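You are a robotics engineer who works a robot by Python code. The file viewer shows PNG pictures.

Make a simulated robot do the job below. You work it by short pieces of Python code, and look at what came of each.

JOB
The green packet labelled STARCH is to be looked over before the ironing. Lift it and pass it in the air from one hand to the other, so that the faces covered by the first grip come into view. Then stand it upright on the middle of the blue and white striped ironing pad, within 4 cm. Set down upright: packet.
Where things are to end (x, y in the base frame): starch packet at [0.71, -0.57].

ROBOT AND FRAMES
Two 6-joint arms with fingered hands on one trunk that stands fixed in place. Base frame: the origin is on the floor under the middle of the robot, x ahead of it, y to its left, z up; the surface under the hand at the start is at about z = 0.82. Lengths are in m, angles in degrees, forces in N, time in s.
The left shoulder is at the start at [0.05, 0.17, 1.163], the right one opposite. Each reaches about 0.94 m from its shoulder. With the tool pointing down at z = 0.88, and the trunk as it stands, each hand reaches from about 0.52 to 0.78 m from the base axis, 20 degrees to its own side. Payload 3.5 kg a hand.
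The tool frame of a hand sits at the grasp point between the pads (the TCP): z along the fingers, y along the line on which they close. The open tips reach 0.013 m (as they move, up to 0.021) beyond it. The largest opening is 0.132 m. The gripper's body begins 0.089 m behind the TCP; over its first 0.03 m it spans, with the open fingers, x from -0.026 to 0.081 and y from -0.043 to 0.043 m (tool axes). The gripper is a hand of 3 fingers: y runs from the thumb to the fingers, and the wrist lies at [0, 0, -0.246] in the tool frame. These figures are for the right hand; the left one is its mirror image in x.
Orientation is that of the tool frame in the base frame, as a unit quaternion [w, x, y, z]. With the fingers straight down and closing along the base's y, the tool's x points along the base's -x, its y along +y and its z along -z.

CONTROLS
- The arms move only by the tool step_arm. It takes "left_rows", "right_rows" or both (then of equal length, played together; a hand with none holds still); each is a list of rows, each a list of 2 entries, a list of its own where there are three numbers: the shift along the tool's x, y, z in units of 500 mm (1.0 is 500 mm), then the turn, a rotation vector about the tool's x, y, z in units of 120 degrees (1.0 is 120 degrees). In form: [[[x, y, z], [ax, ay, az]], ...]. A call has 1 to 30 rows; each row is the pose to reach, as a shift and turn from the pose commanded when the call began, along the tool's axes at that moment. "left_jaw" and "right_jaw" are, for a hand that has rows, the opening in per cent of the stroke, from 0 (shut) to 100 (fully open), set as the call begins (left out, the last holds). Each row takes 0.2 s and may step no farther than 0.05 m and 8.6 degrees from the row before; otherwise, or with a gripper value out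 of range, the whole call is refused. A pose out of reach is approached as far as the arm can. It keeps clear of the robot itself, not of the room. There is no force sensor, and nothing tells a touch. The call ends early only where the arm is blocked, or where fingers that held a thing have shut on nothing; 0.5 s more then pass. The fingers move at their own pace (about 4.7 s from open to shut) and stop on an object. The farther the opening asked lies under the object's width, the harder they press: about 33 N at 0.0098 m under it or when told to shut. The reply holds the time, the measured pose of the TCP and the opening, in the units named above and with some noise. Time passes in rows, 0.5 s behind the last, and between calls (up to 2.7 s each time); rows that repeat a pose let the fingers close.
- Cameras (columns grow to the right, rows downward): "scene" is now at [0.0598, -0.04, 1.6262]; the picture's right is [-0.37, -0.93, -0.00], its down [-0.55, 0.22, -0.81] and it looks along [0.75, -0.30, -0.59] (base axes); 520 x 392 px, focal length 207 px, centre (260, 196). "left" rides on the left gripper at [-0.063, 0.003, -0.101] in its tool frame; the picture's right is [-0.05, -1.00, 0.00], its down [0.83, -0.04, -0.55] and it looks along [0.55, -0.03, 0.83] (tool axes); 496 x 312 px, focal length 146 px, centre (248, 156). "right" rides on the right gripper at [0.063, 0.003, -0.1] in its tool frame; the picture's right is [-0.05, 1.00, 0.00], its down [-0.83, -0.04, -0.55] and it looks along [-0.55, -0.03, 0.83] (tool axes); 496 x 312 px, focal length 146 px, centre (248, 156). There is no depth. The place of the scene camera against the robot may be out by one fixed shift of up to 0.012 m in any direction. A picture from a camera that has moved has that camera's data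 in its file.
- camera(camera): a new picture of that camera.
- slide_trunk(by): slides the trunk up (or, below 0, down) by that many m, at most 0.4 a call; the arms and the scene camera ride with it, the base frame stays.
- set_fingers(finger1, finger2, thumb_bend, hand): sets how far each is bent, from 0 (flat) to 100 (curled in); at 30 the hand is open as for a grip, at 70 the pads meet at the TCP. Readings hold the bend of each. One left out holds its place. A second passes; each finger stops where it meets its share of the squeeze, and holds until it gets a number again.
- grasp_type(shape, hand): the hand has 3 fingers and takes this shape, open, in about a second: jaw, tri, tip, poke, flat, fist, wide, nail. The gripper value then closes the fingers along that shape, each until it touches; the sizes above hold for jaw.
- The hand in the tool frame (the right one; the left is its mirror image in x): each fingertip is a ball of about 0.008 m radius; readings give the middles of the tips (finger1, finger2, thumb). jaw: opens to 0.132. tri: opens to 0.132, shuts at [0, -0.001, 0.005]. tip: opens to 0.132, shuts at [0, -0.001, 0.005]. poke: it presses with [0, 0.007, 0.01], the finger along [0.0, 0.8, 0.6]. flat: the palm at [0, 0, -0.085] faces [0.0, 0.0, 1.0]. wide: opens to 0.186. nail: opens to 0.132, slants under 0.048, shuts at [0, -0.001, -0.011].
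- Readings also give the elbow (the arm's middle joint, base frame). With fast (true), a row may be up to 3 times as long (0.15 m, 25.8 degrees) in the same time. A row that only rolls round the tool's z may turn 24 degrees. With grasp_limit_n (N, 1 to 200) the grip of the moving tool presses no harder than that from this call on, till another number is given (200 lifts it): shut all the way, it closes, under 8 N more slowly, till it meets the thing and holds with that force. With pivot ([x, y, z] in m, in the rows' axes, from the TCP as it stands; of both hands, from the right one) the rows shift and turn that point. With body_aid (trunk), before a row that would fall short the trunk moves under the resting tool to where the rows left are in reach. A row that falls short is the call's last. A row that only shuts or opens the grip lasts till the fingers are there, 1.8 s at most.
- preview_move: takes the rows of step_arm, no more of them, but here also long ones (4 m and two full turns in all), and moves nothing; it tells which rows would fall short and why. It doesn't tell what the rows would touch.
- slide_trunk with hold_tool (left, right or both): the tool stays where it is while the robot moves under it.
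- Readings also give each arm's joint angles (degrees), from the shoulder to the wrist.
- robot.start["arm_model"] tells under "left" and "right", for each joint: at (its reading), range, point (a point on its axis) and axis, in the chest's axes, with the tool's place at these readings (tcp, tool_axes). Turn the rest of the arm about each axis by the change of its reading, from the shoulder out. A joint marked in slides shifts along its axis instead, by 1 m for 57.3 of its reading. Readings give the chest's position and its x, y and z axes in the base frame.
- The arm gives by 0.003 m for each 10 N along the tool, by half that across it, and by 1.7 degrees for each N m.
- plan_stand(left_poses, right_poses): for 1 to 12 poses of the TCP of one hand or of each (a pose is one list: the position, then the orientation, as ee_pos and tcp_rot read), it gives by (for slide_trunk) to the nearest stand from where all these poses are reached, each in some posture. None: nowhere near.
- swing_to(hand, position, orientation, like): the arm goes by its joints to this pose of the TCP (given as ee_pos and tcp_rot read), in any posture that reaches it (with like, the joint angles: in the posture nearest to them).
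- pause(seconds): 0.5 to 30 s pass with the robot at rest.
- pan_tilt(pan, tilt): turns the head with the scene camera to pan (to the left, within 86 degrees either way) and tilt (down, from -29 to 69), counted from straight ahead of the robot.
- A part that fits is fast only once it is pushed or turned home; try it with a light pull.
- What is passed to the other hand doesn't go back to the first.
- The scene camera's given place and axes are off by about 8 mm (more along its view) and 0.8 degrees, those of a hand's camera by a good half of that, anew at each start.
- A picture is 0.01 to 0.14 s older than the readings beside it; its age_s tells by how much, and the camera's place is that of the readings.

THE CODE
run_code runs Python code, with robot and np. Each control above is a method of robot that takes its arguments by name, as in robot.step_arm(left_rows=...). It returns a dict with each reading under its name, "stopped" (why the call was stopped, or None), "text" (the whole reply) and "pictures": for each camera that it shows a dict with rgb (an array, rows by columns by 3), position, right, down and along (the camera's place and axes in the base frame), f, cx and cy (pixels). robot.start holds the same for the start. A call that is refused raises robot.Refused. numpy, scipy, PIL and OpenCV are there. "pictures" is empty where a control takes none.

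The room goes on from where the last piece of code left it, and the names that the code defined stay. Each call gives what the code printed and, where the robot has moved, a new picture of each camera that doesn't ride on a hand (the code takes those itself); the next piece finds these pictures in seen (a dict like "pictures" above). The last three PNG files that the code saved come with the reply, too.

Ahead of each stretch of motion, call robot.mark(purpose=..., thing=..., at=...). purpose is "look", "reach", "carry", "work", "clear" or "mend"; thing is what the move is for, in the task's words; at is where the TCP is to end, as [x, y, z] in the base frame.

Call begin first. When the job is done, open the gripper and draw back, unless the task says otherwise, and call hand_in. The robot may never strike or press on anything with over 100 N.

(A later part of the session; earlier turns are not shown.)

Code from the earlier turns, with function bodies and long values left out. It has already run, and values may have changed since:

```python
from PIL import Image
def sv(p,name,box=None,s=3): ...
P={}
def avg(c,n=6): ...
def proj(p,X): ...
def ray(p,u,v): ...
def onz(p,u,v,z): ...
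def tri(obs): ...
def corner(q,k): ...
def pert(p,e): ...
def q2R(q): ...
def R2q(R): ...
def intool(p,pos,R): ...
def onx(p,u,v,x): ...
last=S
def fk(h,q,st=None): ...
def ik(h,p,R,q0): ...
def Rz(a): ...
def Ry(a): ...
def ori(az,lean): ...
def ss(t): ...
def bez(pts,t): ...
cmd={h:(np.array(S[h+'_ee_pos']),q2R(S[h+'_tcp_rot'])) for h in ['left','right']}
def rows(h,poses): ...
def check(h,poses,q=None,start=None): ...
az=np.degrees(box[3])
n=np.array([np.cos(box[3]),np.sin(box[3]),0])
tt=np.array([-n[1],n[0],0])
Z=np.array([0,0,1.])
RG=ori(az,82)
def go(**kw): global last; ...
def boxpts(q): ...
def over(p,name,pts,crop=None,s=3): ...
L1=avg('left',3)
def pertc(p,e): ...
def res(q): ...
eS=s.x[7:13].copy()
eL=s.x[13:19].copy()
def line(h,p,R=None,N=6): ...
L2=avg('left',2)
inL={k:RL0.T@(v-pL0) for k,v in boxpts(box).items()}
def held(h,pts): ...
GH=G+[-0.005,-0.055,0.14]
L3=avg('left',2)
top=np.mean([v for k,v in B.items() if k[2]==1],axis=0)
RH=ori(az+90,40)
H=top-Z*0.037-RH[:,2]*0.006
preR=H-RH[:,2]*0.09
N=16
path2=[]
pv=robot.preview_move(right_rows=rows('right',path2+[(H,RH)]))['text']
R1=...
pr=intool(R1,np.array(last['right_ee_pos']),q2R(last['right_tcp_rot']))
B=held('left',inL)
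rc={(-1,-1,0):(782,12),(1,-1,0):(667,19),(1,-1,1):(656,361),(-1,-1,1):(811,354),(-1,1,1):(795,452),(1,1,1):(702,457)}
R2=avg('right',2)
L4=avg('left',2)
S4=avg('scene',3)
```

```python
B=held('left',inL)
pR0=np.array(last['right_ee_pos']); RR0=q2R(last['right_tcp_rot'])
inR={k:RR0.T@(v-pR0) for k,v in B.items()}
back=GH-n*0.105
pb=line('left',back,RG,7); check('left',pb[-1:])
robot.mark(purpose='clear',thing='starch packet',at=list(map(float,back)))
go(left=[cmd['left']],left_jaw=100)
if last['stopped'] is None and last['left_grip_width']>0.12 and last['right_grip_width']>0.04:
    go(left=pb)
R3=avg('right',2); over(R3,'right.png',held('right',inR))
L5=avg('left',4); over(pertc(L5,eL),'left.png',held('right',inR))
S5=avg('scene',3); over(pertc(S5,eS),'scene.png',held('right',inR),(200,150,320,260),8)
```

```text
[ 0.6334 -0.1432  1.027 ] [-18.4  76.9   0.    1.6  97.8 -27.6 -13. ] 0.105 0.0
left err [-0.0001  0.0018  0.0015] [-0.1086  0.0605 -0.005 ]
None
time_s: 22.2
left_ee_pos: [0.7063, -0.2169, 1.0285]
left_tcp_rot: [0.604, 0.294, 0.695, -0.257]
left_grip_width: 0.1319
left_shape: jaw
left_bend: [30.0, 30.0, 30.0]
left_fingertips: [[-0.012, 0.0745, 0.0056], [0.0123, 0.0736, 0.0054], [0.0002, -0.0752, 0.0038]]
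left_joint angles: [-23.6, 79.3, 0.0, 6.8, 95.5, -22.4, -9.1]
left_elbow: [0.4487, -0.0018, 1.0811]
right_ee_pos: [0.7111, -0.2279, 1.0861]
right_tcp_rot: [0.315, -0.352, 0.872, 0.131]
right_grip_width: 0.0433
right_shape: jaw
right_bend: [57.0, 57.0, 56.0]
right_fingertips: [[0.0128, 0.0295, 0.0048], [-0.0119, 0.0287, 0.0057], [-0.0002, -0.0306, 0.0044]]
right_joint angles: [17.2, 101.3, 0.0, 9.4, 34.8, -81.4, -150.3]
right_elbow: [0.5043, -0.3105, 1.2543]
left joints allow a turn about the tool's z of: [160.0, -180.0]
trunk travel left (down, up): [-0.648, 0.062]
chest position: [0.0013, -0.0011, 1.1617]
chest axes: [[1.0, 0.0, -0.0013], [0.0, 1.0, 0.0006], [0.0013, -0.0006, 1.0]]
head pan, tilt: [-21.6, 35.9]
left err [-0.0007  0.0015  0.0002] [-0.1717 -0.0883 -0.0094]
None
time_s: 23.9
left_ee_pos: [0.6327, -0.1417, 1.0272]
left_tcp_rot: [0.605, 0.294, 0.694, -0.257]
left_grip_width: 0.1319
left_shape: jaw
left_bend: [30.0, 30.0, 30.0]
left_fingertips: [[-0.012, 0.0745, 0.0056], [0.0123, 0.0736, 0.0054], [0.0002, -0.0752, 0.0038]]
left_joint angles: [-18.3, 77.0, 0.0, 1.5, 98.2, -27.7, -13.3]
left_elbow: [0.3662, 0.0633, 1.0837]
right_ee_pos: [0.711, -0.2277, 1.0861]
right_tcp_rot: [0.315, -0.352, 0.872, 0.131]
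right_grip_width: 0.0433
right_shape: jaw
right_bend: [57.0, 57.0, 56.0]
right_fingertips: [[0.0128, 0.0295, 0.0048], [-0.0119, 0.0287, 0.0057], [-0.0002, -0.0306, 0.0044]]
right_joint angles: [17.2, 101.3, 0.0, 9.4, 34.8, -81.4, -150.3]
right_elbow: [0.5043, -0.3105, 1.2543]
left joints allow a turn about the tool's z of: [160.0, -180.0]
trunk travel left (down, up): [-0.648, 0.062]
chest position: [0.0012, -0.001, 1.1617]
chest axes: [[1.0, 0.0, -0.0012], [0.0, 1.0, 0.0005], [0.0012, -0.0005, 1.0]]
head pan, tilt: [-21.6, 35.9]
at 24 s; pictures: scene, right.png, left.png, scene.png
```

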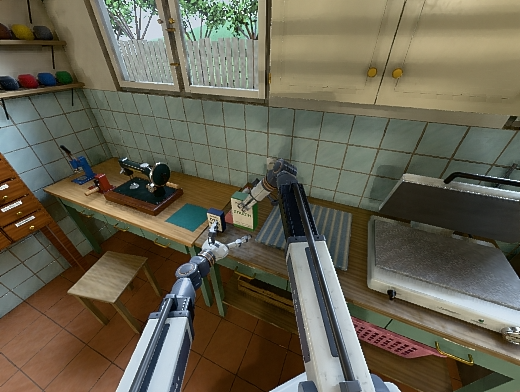

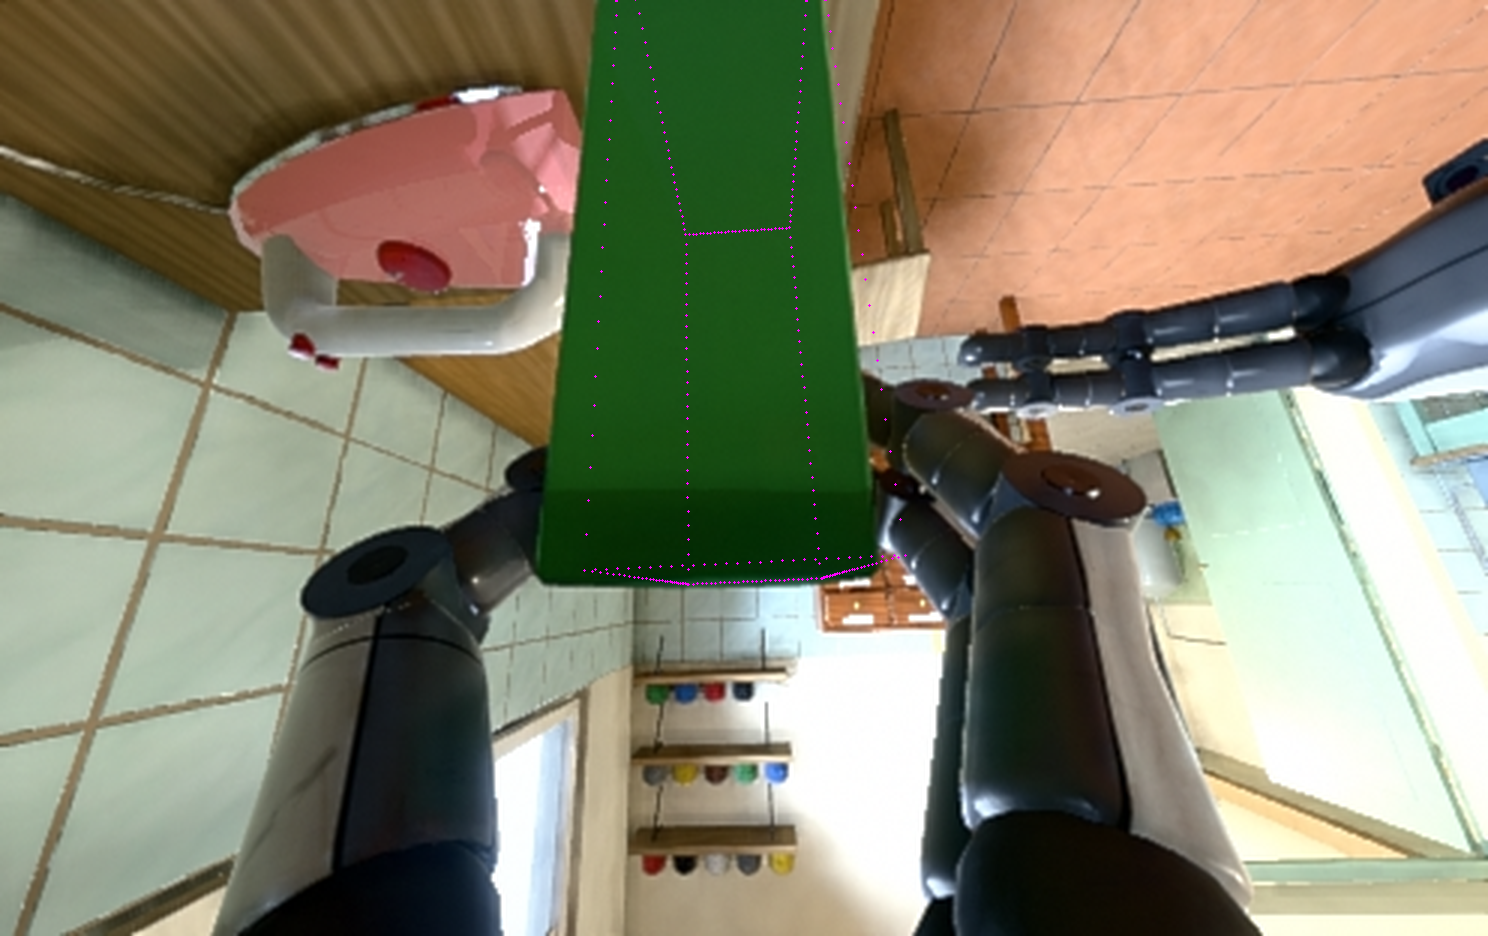

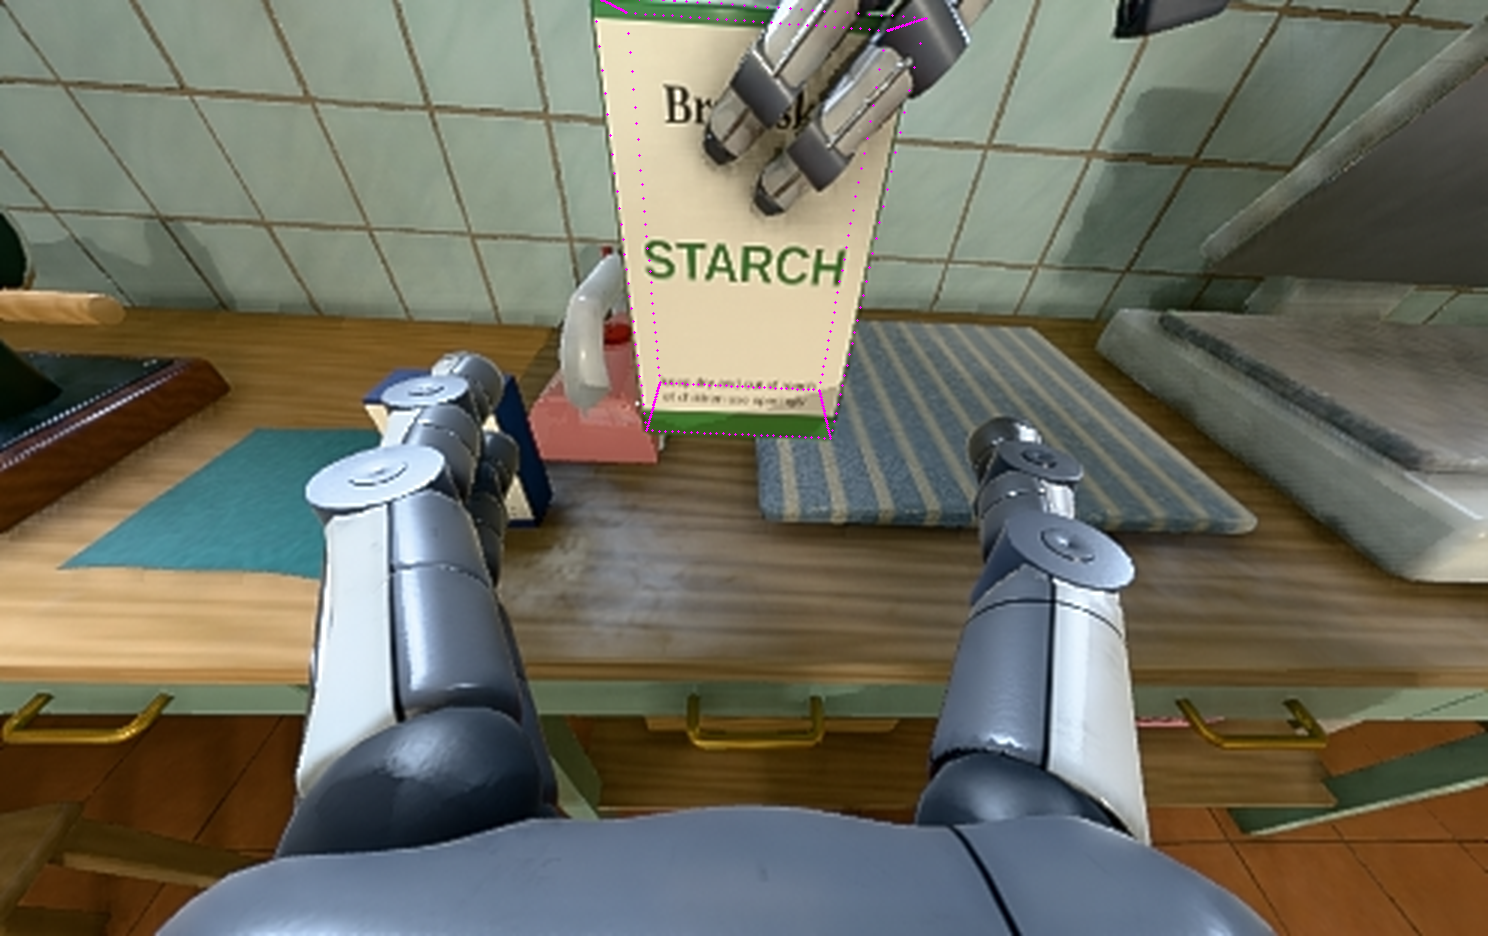

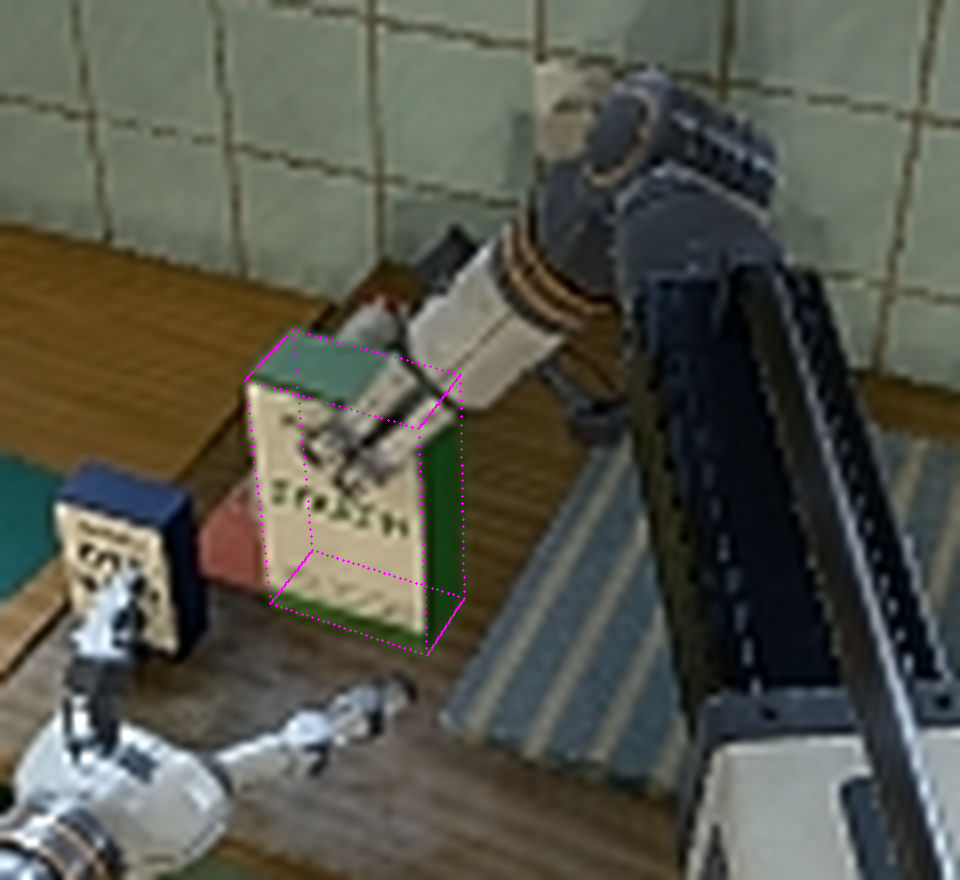

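```python
import cv2
c0=np.array([0.71,-0.57,0])
def rect(p,z,ext=0.28,r=0.001):
    g=np.arange(-ext,ext,r); A,Bb=np.meshgrid(g,g)
    X=c0+Z*z-A[...,None]*tt-Bb[...,None]*n
    uv=proj(p,X)-0.5
    return cv2.remap(np.asarray(p['rgb']).astype('float32'),uv[...,0].astype('float32'),uv[...,1].astype('float32'),cv2.INTER_CUBIC)
views={'L0':pertc(P['left'],eL),'L1':pertc(L1,eL),'L3':pertc(L3,eL),'L5':pertc(L5,eL),'R0':P['right'],'S':pertc(S5,eS)}
ims=[np.clip(rect(p,0.833),0,255).astype('uint8') for p in views.values()]
for im in ims:
    im[280,:]=[255,0,255]; im[:,280]=[255,0,255]
Image.fromarray(np.vstack([np.hstack(ims[:3]),np.hstack(ims[3:])])).save('rect.png')
from scipy.ndimage import gaussian_filter1d as gf
def prof(p,z):
    im=rect(p,z)[410:460].mean(0); v=im[:,0]; return gf(v,2)-gf(v,25)
for a,b,sl in [('L1','L3',slice(180,470)),('L1','R0',slice(180,470)),('L3','R0',slice(180,470)),('L0','L1',slice(180,470)),('L0','R0',slice(180,470)),('L5','R0',slice(80,240))]:
    zs=np.arange(0.818,0.848,0.001); c=[np.corrcoef(prof(views[a],z)[sl],prof(views[b],z)[sl])[0,1] for z in zs]; print(a,b,zs[np.argmax(c)],max(c))
sv(L2,'l2.png',(310,110,496,170),8); sv(L1,'l1.png',(290,100,496,150),7)
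```

```text
L1 L3 0.842 0.515466717590091
L1 R0 0.841 0.9506864056544098
L3 R0 0.839 0.4883355169049466
L0 L1 0.843 0.9761281256127518
L0 R0 0.839 0.9369795608019555
L5 R0 0.84 0.9743496320013465
at 24 s; pictures: rect.png, l2.png, l1.png
```

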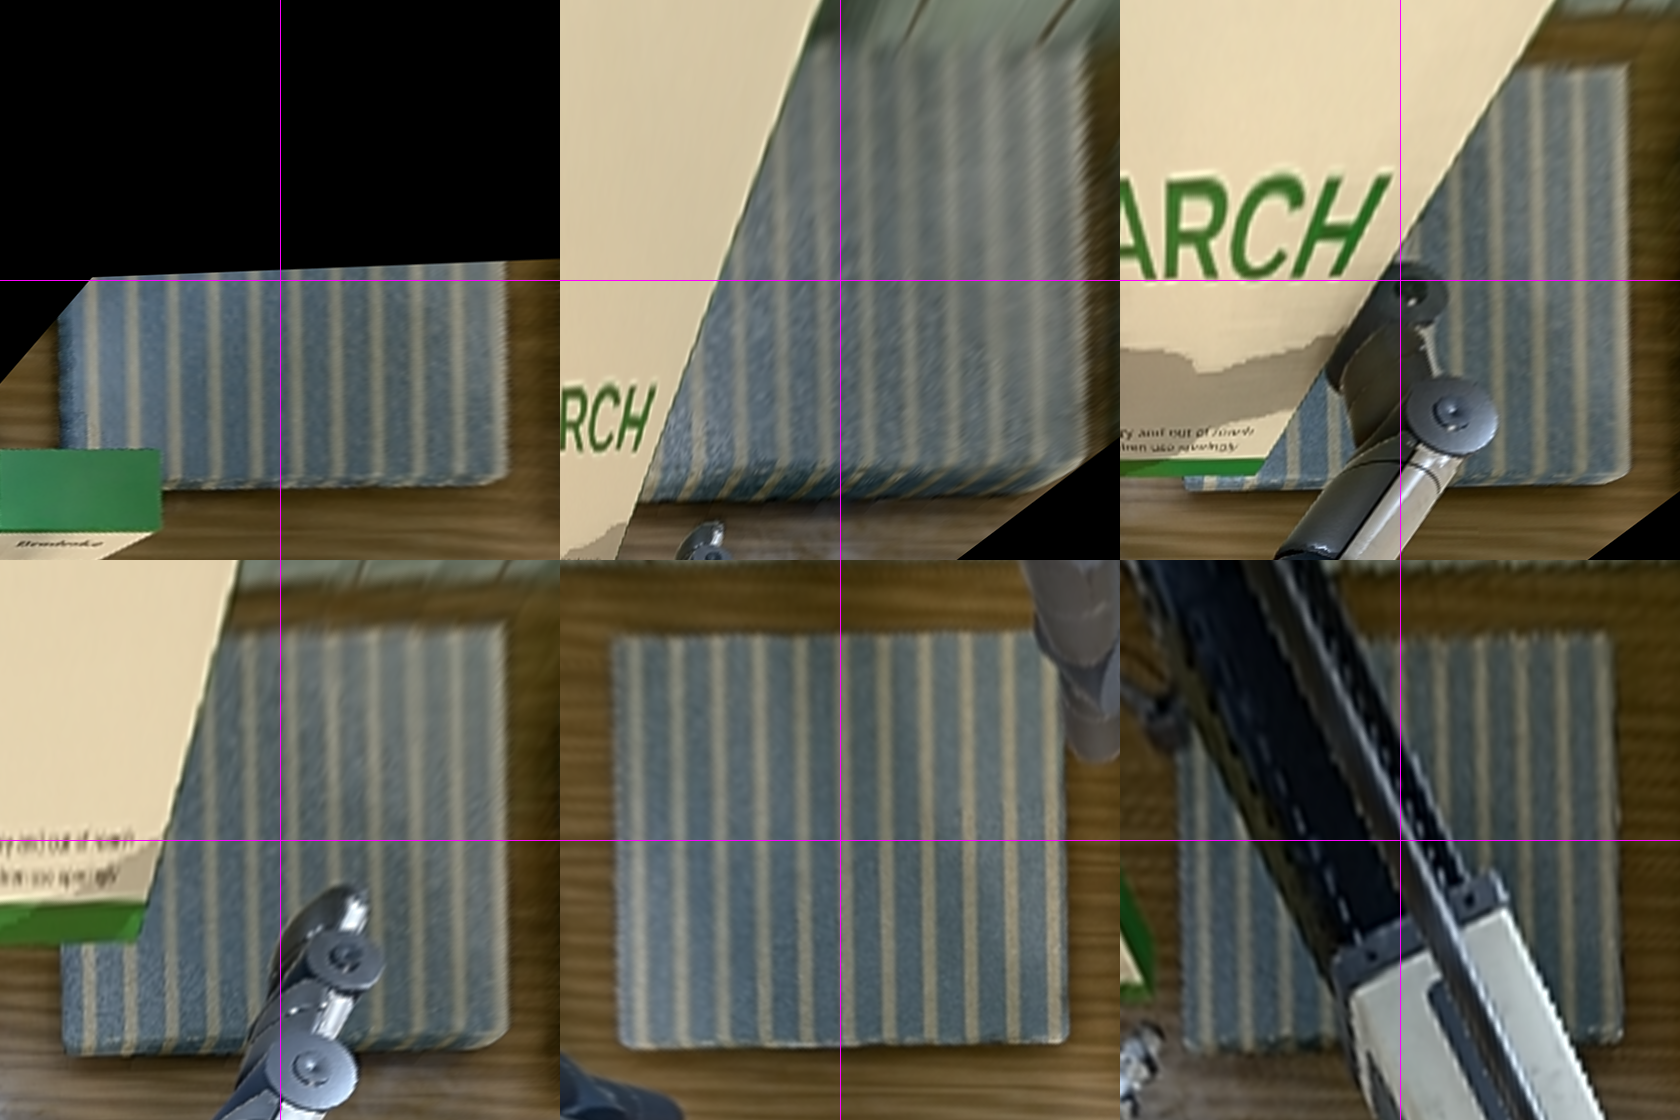

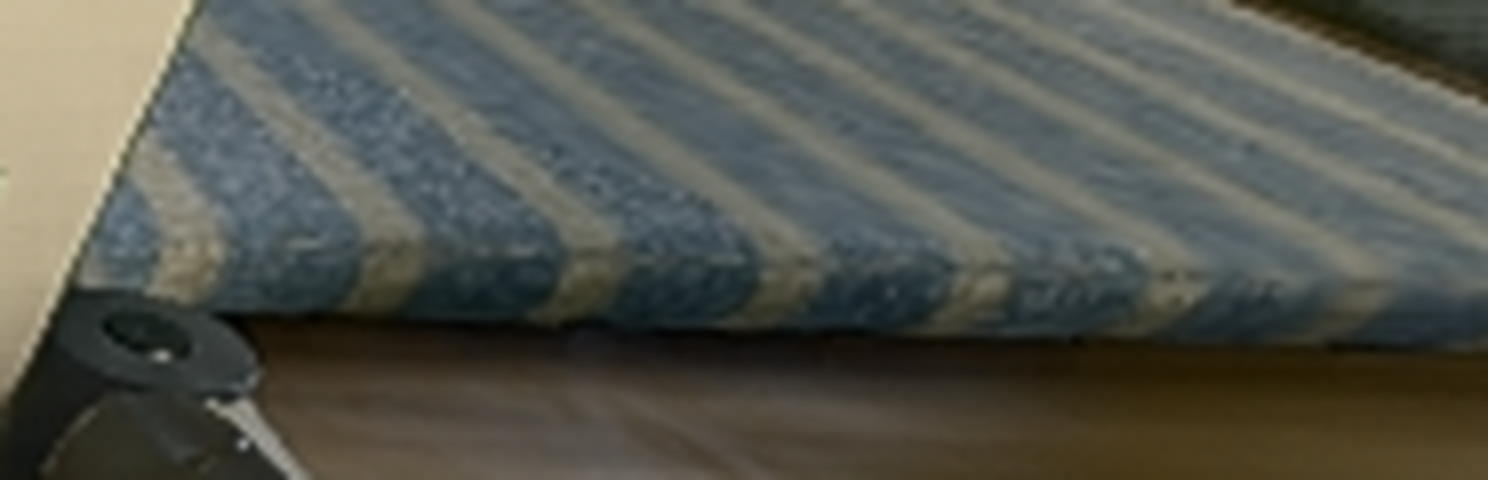

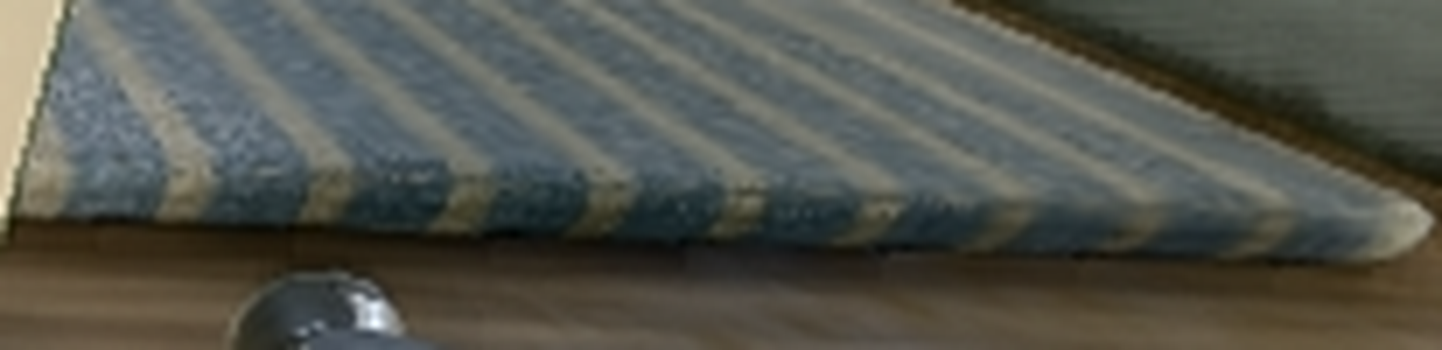

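```python
bot=np.mean([v for k,v in inR.items() if k[2]==0],axis=0); tp=np.mean([v for k,v in inR.items() if k[2]==1],axis=0)
RP=ori(10,40); print('up',RP@(tp-bot)/np.linalg.norm(tp-bot))
PL=np.array([0.71,-0.57,0.840])-RP@bot; print(PL)
N=16; path3=[]
for i in range(1,N+1):
    t=ss(i/N); path3.append((bez([H,[PL[0],PL[1],H[2]-0.01],PL+Z*0.014],t),ori(az+90+(10-az-90)*t*t,40)))
check('right',path3)
pv=robot.preview_move(right_rows=rows('right',path3+[(PL,RP)]))['text']; print(pv)
if 'every row is in reach' in pv:
    robot.mark(purpose='carry',thing='starch packet',at=list(map(float,PL)))
    go(right=path3)
    R4=avg('right',3); over(R4,'right.png',held('right',inR))
    L6=avg('left',4); over(pertc(L6,eL),'left.png',held('right',inR),(260,50,400,170),8)
    S6=avg('scene',3); over(pertc(S6,eS),'scene.png',held('right',inR),(245,165,365,275),8)
```

```text
up [0.0012 0.0125 0.9999]
[ 0.7074 -0.5671  0.9671]
[ 0.7114 -0.2379  1.0865] [  18.   101.1    0.     9.5   35.1  -81.4 -151.2] 0.008 0.0
[ 0.7111 -0.2587  1.0857] [  19.9  100.9    0.     9.9   35.6  -82.4 -152.9] 0.021 0.1
[ 0.7107 -0.2897  1.0841] [  22.7  100.6    0.    10.5   36.4  -83.6 -155.1] 0.031 0.2
[ 0.7103 -0.3274  1.0815] [  26.   100.1    0.    11.2   37.1  -84.8 -157.6] 0.038 0.5
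[ 0.7098 -0.3685  1.0775] [  29.3   99.5    0.    12.1   37.7  -85.7 -159.8] 0.041 1.0
[ 0.7093 -0.4098  1.0718] [  32.4   98.7    0.    13.    38.1  -86.1 -161.4] 0.042 1.6
[ 0.7088 -0.4486  1.0644] [  35.2   97.9    0.    13.8   38.2  -85.7 -162.3] 0.04 2.2
[ 0.7084 -0.4829  1.0553] [  37.4   97.     0.    14.4   38.1  -84.6 -162.4] 0.036 2.9
[ 0.708  -0.5114  1.0447] [  39.1   96.     0.    14.8   37.8  -82.7 -161.6] 0.03 3.5
[ 0.7078 -0.5334  1.0331] [  40.2   95.     0.    14.9   37.3  -80.2 -160. ] 0.025 3.9
[ 0.7076 -0.549   1.0209] [  40.8   94.     0.    14.9   36.6  -77.3 -157.7] 0.02 4.2
[ 0.7075 -0.5589  1.0089] [  41.    93.     0.    14.6   35.7  -74.2 -155. ] 0.016 4.2
[ 0.7074 -0.5643  0.998 ] [  40.9   92.1    0.    14.3   34.7  -71.2 -152.2] 0.012 3.8
[ 0.7074 -0.5665  0.9892] [  40.6   91.3    0.    13.9   33.7  -68.6 -149.7] 0.009 3.1
[ 0.7074 -0.5671  0.9833] [  40.4   90.8    0.    13.7   33.   -66.9 -147.8] 0.006 2.1
[ 0.7074 -0.5671  0.9811] [  40.2   90.6    0.    13.6   32.7  -66.3 -147.1] 0.002 0.8
every row is in reach
right fingertips at the last pose, as now bent (base frame): [[0.696, -0.539, 0.956], [0.714, -0.536, 0.97], [0.714, -0.597, 0.964]]
right err [-0.0019  0.0017 -0.0001] [ 0.1921  0.1292 -0.163 ]
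None
time_s: 28.1
left_ee_pos: [0.6327, -0.1416, 1.0276]
left_tcp_rot: [0.604, 0.295, 0.694, -0.257]
left_grip_width: 0.1319
left_shape: jaw
left_bend: [30.0, 30.0, 30.0]
left_fingertips: [[-0.012, 0.0745, 0.0056], [0.0123, 0.0736, 0.0054], [0.0002, -0.0752, 0.0038]]
left_joint angles: [-18.2, 77.0, 0.0, 1.4, 98.0, -27.9, -13.1]
left_elbow: [0.3697, 0.0674, 1.0852]
right_ee_pos: [0.7055, -0.5654, 0.981]
right_tcp_rot: [0.34, -0.08, 0.937, 0.031]
right_grip_width: 0.0433
right_shape: jaw
right_bend: [57.0, 57.0, 56.0]
right_fingertips: [[0.0128, 0.0295, 0.0048], [-0.0119, 0.0287, 0.0057], [-0.0002, -0.0306, 0.0044]]
right_joint angles: [40.3, 90.8, 0.0, 13.4, 32.5, -66.5, -146.7]
right_elbow: [0.4722, -0.5283, 1.171]
right joints allow a turn about the tool's z of: [320.0, -20.0]
trunk travel left (down, up): [-0.648, 0.062]
chest position: [0.0011, -0.0015, 1.1617]
chest axes: [[1.0, 0.0, -0.0012], [0.0, 1.0, 0.001], [0.0012, -0.001, 1.0]]
head pan, tilt: [-21.6, 35.9]
at 28 s; pictures: scene, right.png, left.png, scene.png
```

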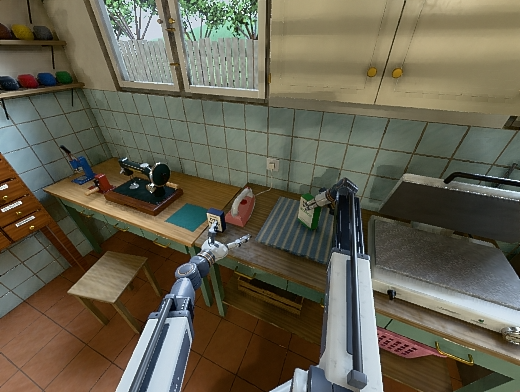

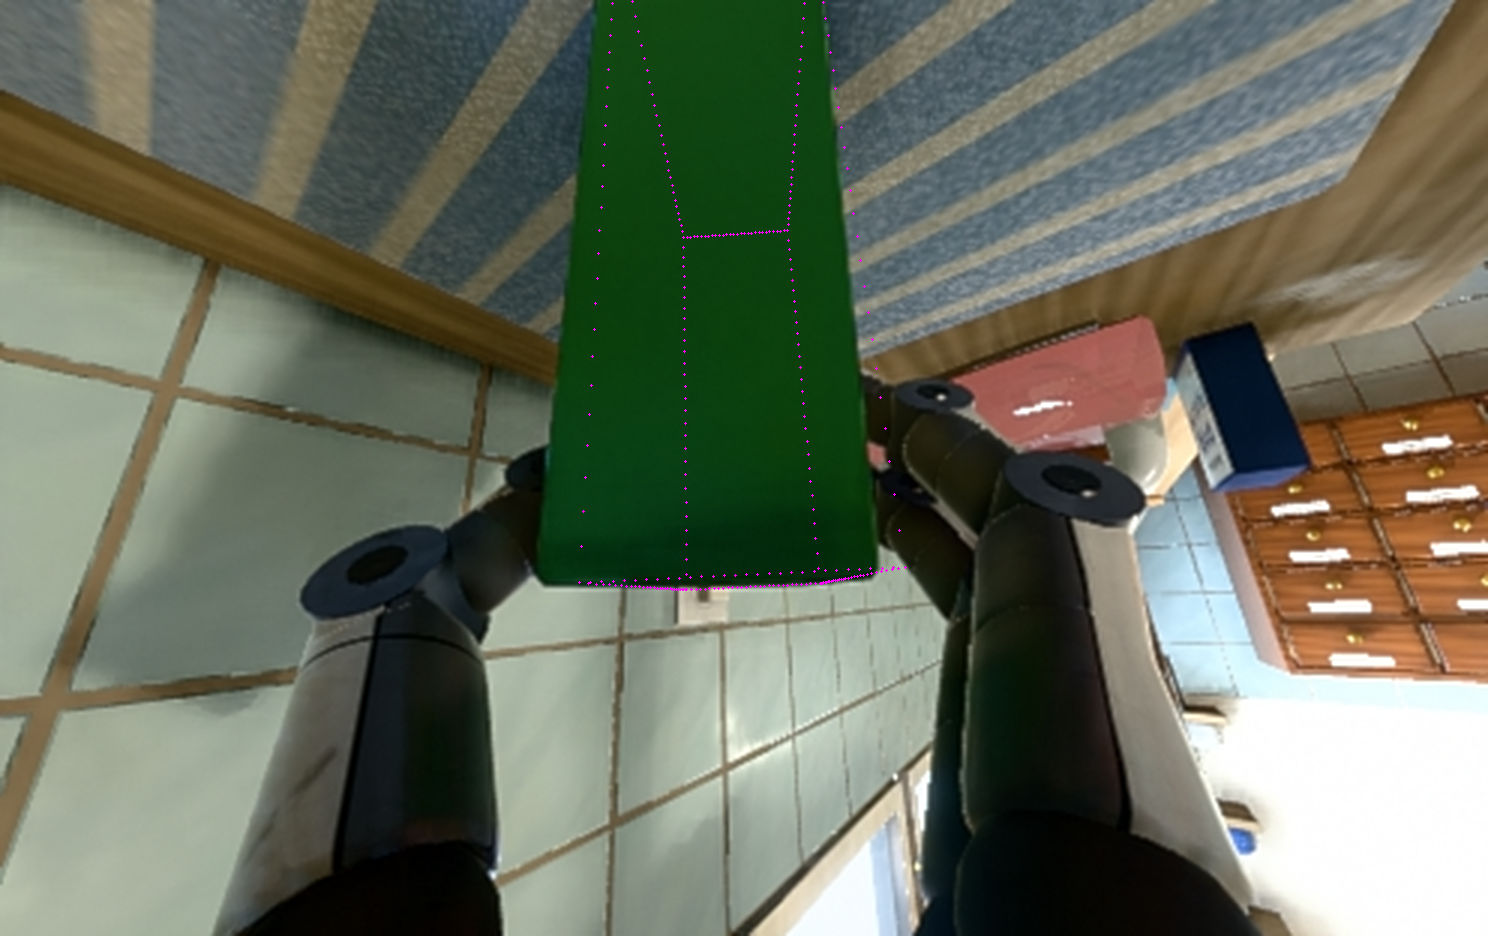

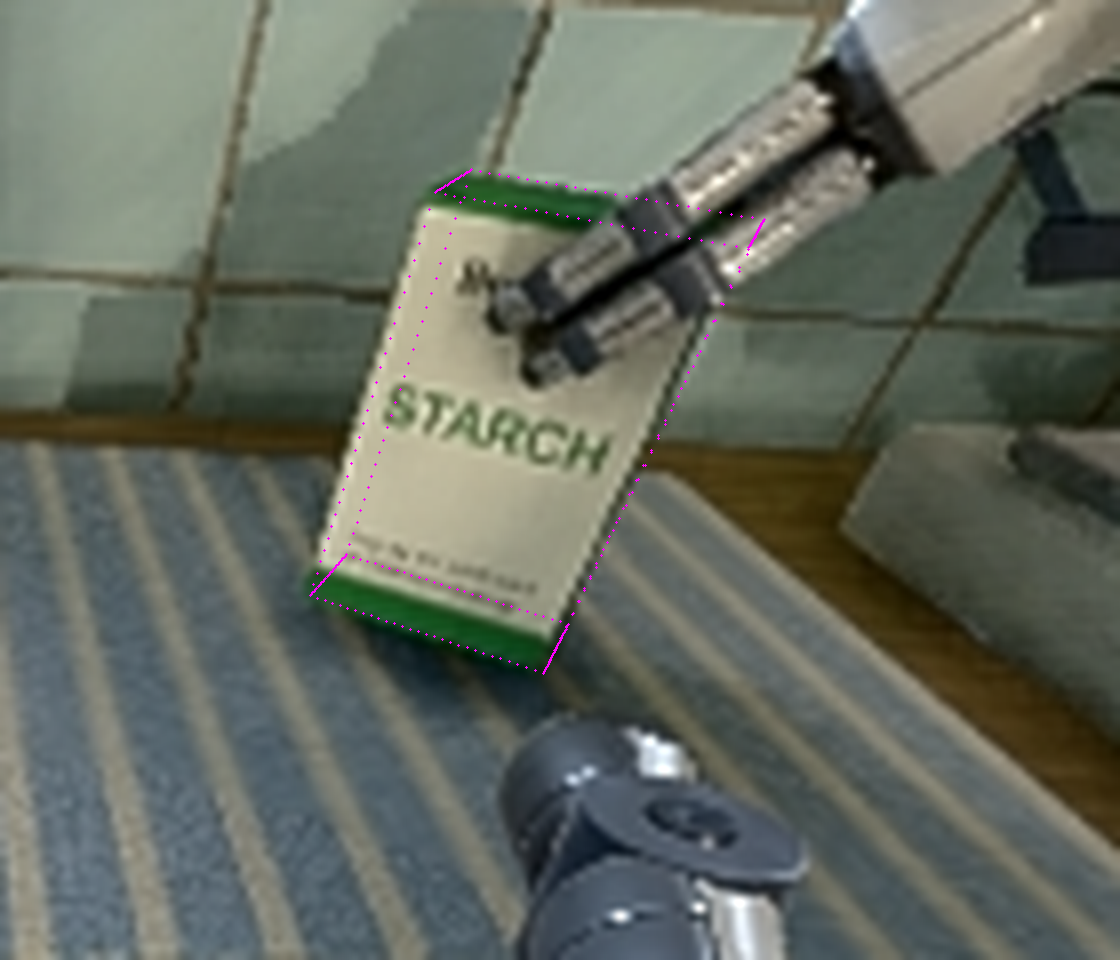

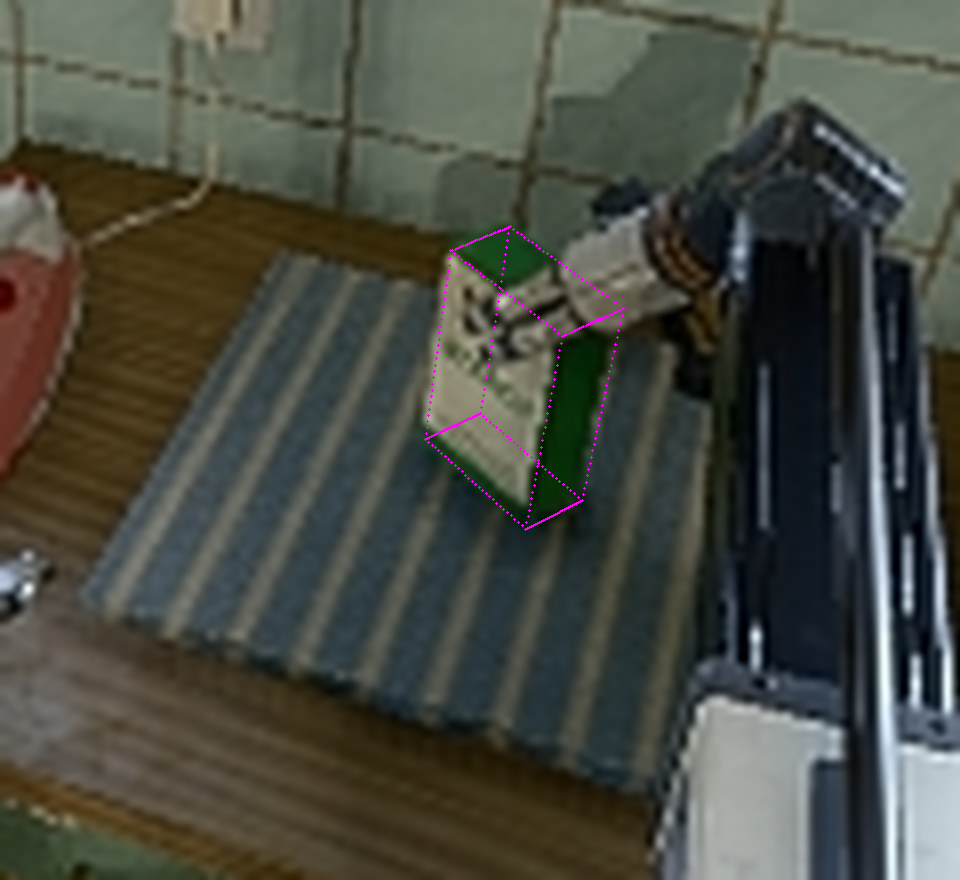

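```python
PL2=PL-Z*0.0015
robot.mark(purpose='carry',thing='starch packet',at=list(map(float,PL2)))
go(right=line('right',PL2,RP,5))
R5=avg('right',3); sv(R5,'right.png')
L7=avg('left',4); sv(L7,'left.png',(260,50,400,170),8)
```

```text
right err [-0.0019  0.0019  0.0032] [ 0.0884  0.0809 -0.1929]
None
time_s: 29.4
left_ee_pos: [0.6321, -0.1412, 1.0282]
left_tcp_rot: [0.605, 0.294, 0.694, -0.257]
left_grip_width: 0.1319
left_shape: jaw
left_bend: [30.0, 30.0, 30.0]
left_fingertips: [[-0.012, 0.0745, 0.0056], [0.0123, 0.0736, 0.0054], [0.0002, -0.0752, 0.0038]]
left_joint angles: [-18.2, 77.0, 0.0, 1.4, 98.1, -27.9, -13.1]
left_elbow: [0.3697, 0.0674, 1.0852]
right_ee_pos: [0.7055, -0.5652, 0.9688]
right_tcp_rot: [0.34, -0.08, 0.936, 0.03]
right_grip_width: 0.0433
right_shape: jaw
right_bend: [57.0, 57.0, 56.0]
right_fingertips: [[0.0128, 0.0295, 0.0048], [-0.0119, 0.0291, 0.0054], [-0.0002, -0.0306, 0.0044]]
right_joint angles: [40.3, 89.7, 0.0, 13.4, 32.9, -65.4, -147.5]
right_elbow: [0.4737, -0.5263, 1.1589]
right joints allow a turn about the tool's z of: [320.0, -20.0]
trunk travel left (down, up): [-0.648, 0.062]
chest position: [0.0007, -0.001, 1.1618]
chest axes: [[1.0, 0.0, -0.0007], [0.0, 1.0, 0.0005], [0.0007, -0.0005, 1.0]]
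head pan, tilt: [-21.6, 35.9]
at 29 s; pictures: scene, right.png, left.png
```

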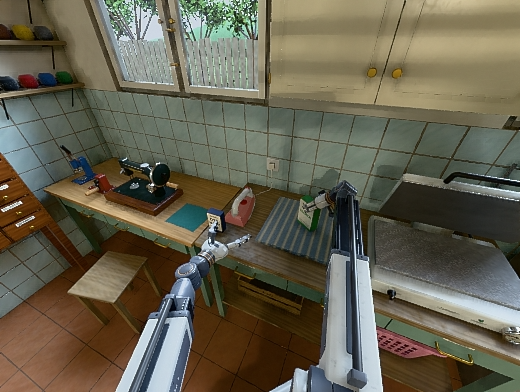

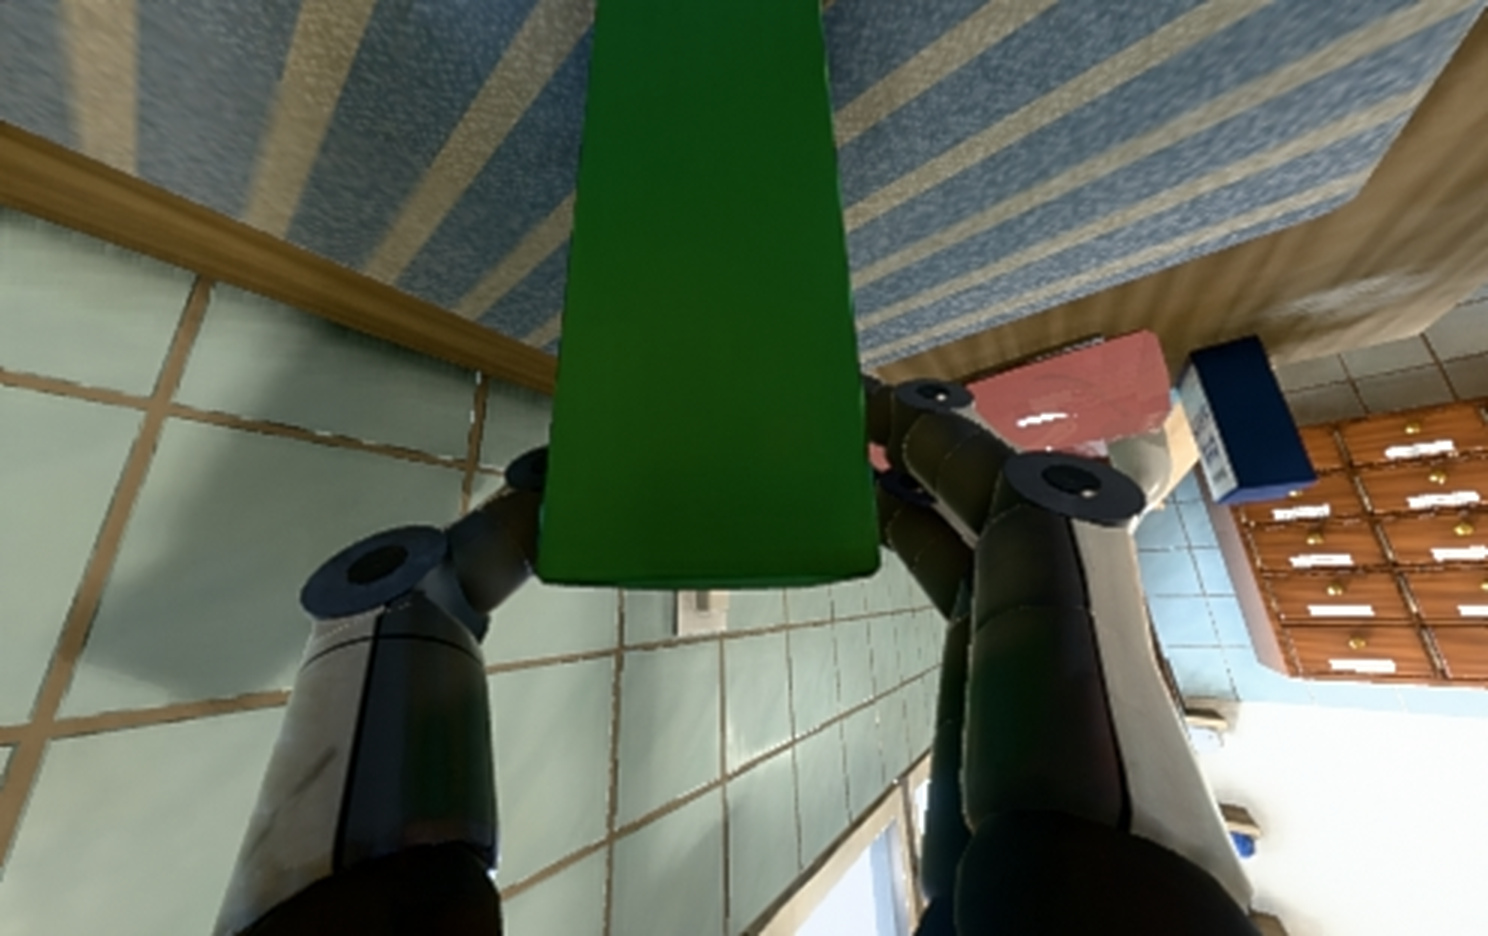

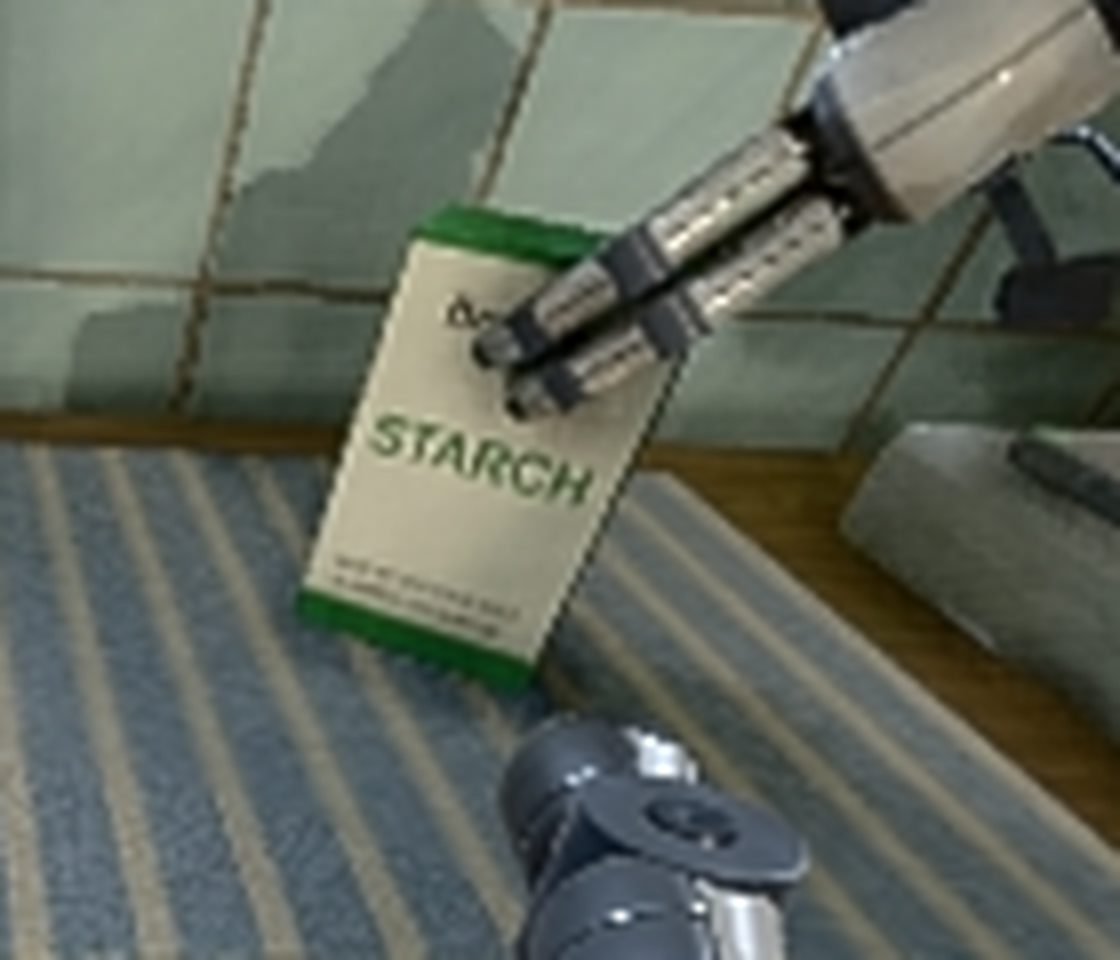

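```python
print({k:round(v[2],4) for k,v in held('right',inR).items() if k[2]==0})
views.update(R4=R4,R5=R5,L7=pertc(L7,eL))
ims=[np.clip(rect(views[k],0.840),0,255).astype('uint8') for k in ['R0','R5','L7']]
for im in ims:
    im[280,:]=[255,0,255]; im[:,280]=[255,0,255]
Image.fromarray(np.vstack(ims)).save('rect.png')
from scipy.signal import find_peaks
for k,rs in [('R0',slice(250,290)),('R4',slice(250,290)),('R5',slice(250,290)),('L7',slice(250,290)),('R0',slice(100,130)),('R4',slice(100,130)),('R5',slice(100,130))]:
    v=rect(views[k],0.840)[rs].mean(0); v=gf(v[:,0]-v[:,2],3); print(k,find_peaks(v,prominence=10)[0])
a=np.asarray(R4['rgb']);b=np.asarray(R5['rgb'])
Image.fromarray(np.vstack([a[170:205,165:310],b[170:205,165:310]]).astype('uint8')).resize((1450,700),Image.LANCZOS).save('cmp.png')
```

```text
{(-1, -1, 0): np.float64(0.8416), (-1, 1, 0): np.float64(0.8412), (1, -1, 0): np.float64(0.8421), (1, 1, 0): np.float64(0.8417)}
R0 [ 84 125 166 206 247 288 328 369 410 450 491]
R4 [ 49  88 129]
R5 [ 50  86 127 168]
L7 [ 85 125 166 206 326 368 408 448 515]
R0 [122 163 204 245 285 326 367 407 448 488]
R4 [249 289 330 370 410]
R5 [246 287 328 368 409]
at 29 s; pictures: rect.png, cmp.png
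```

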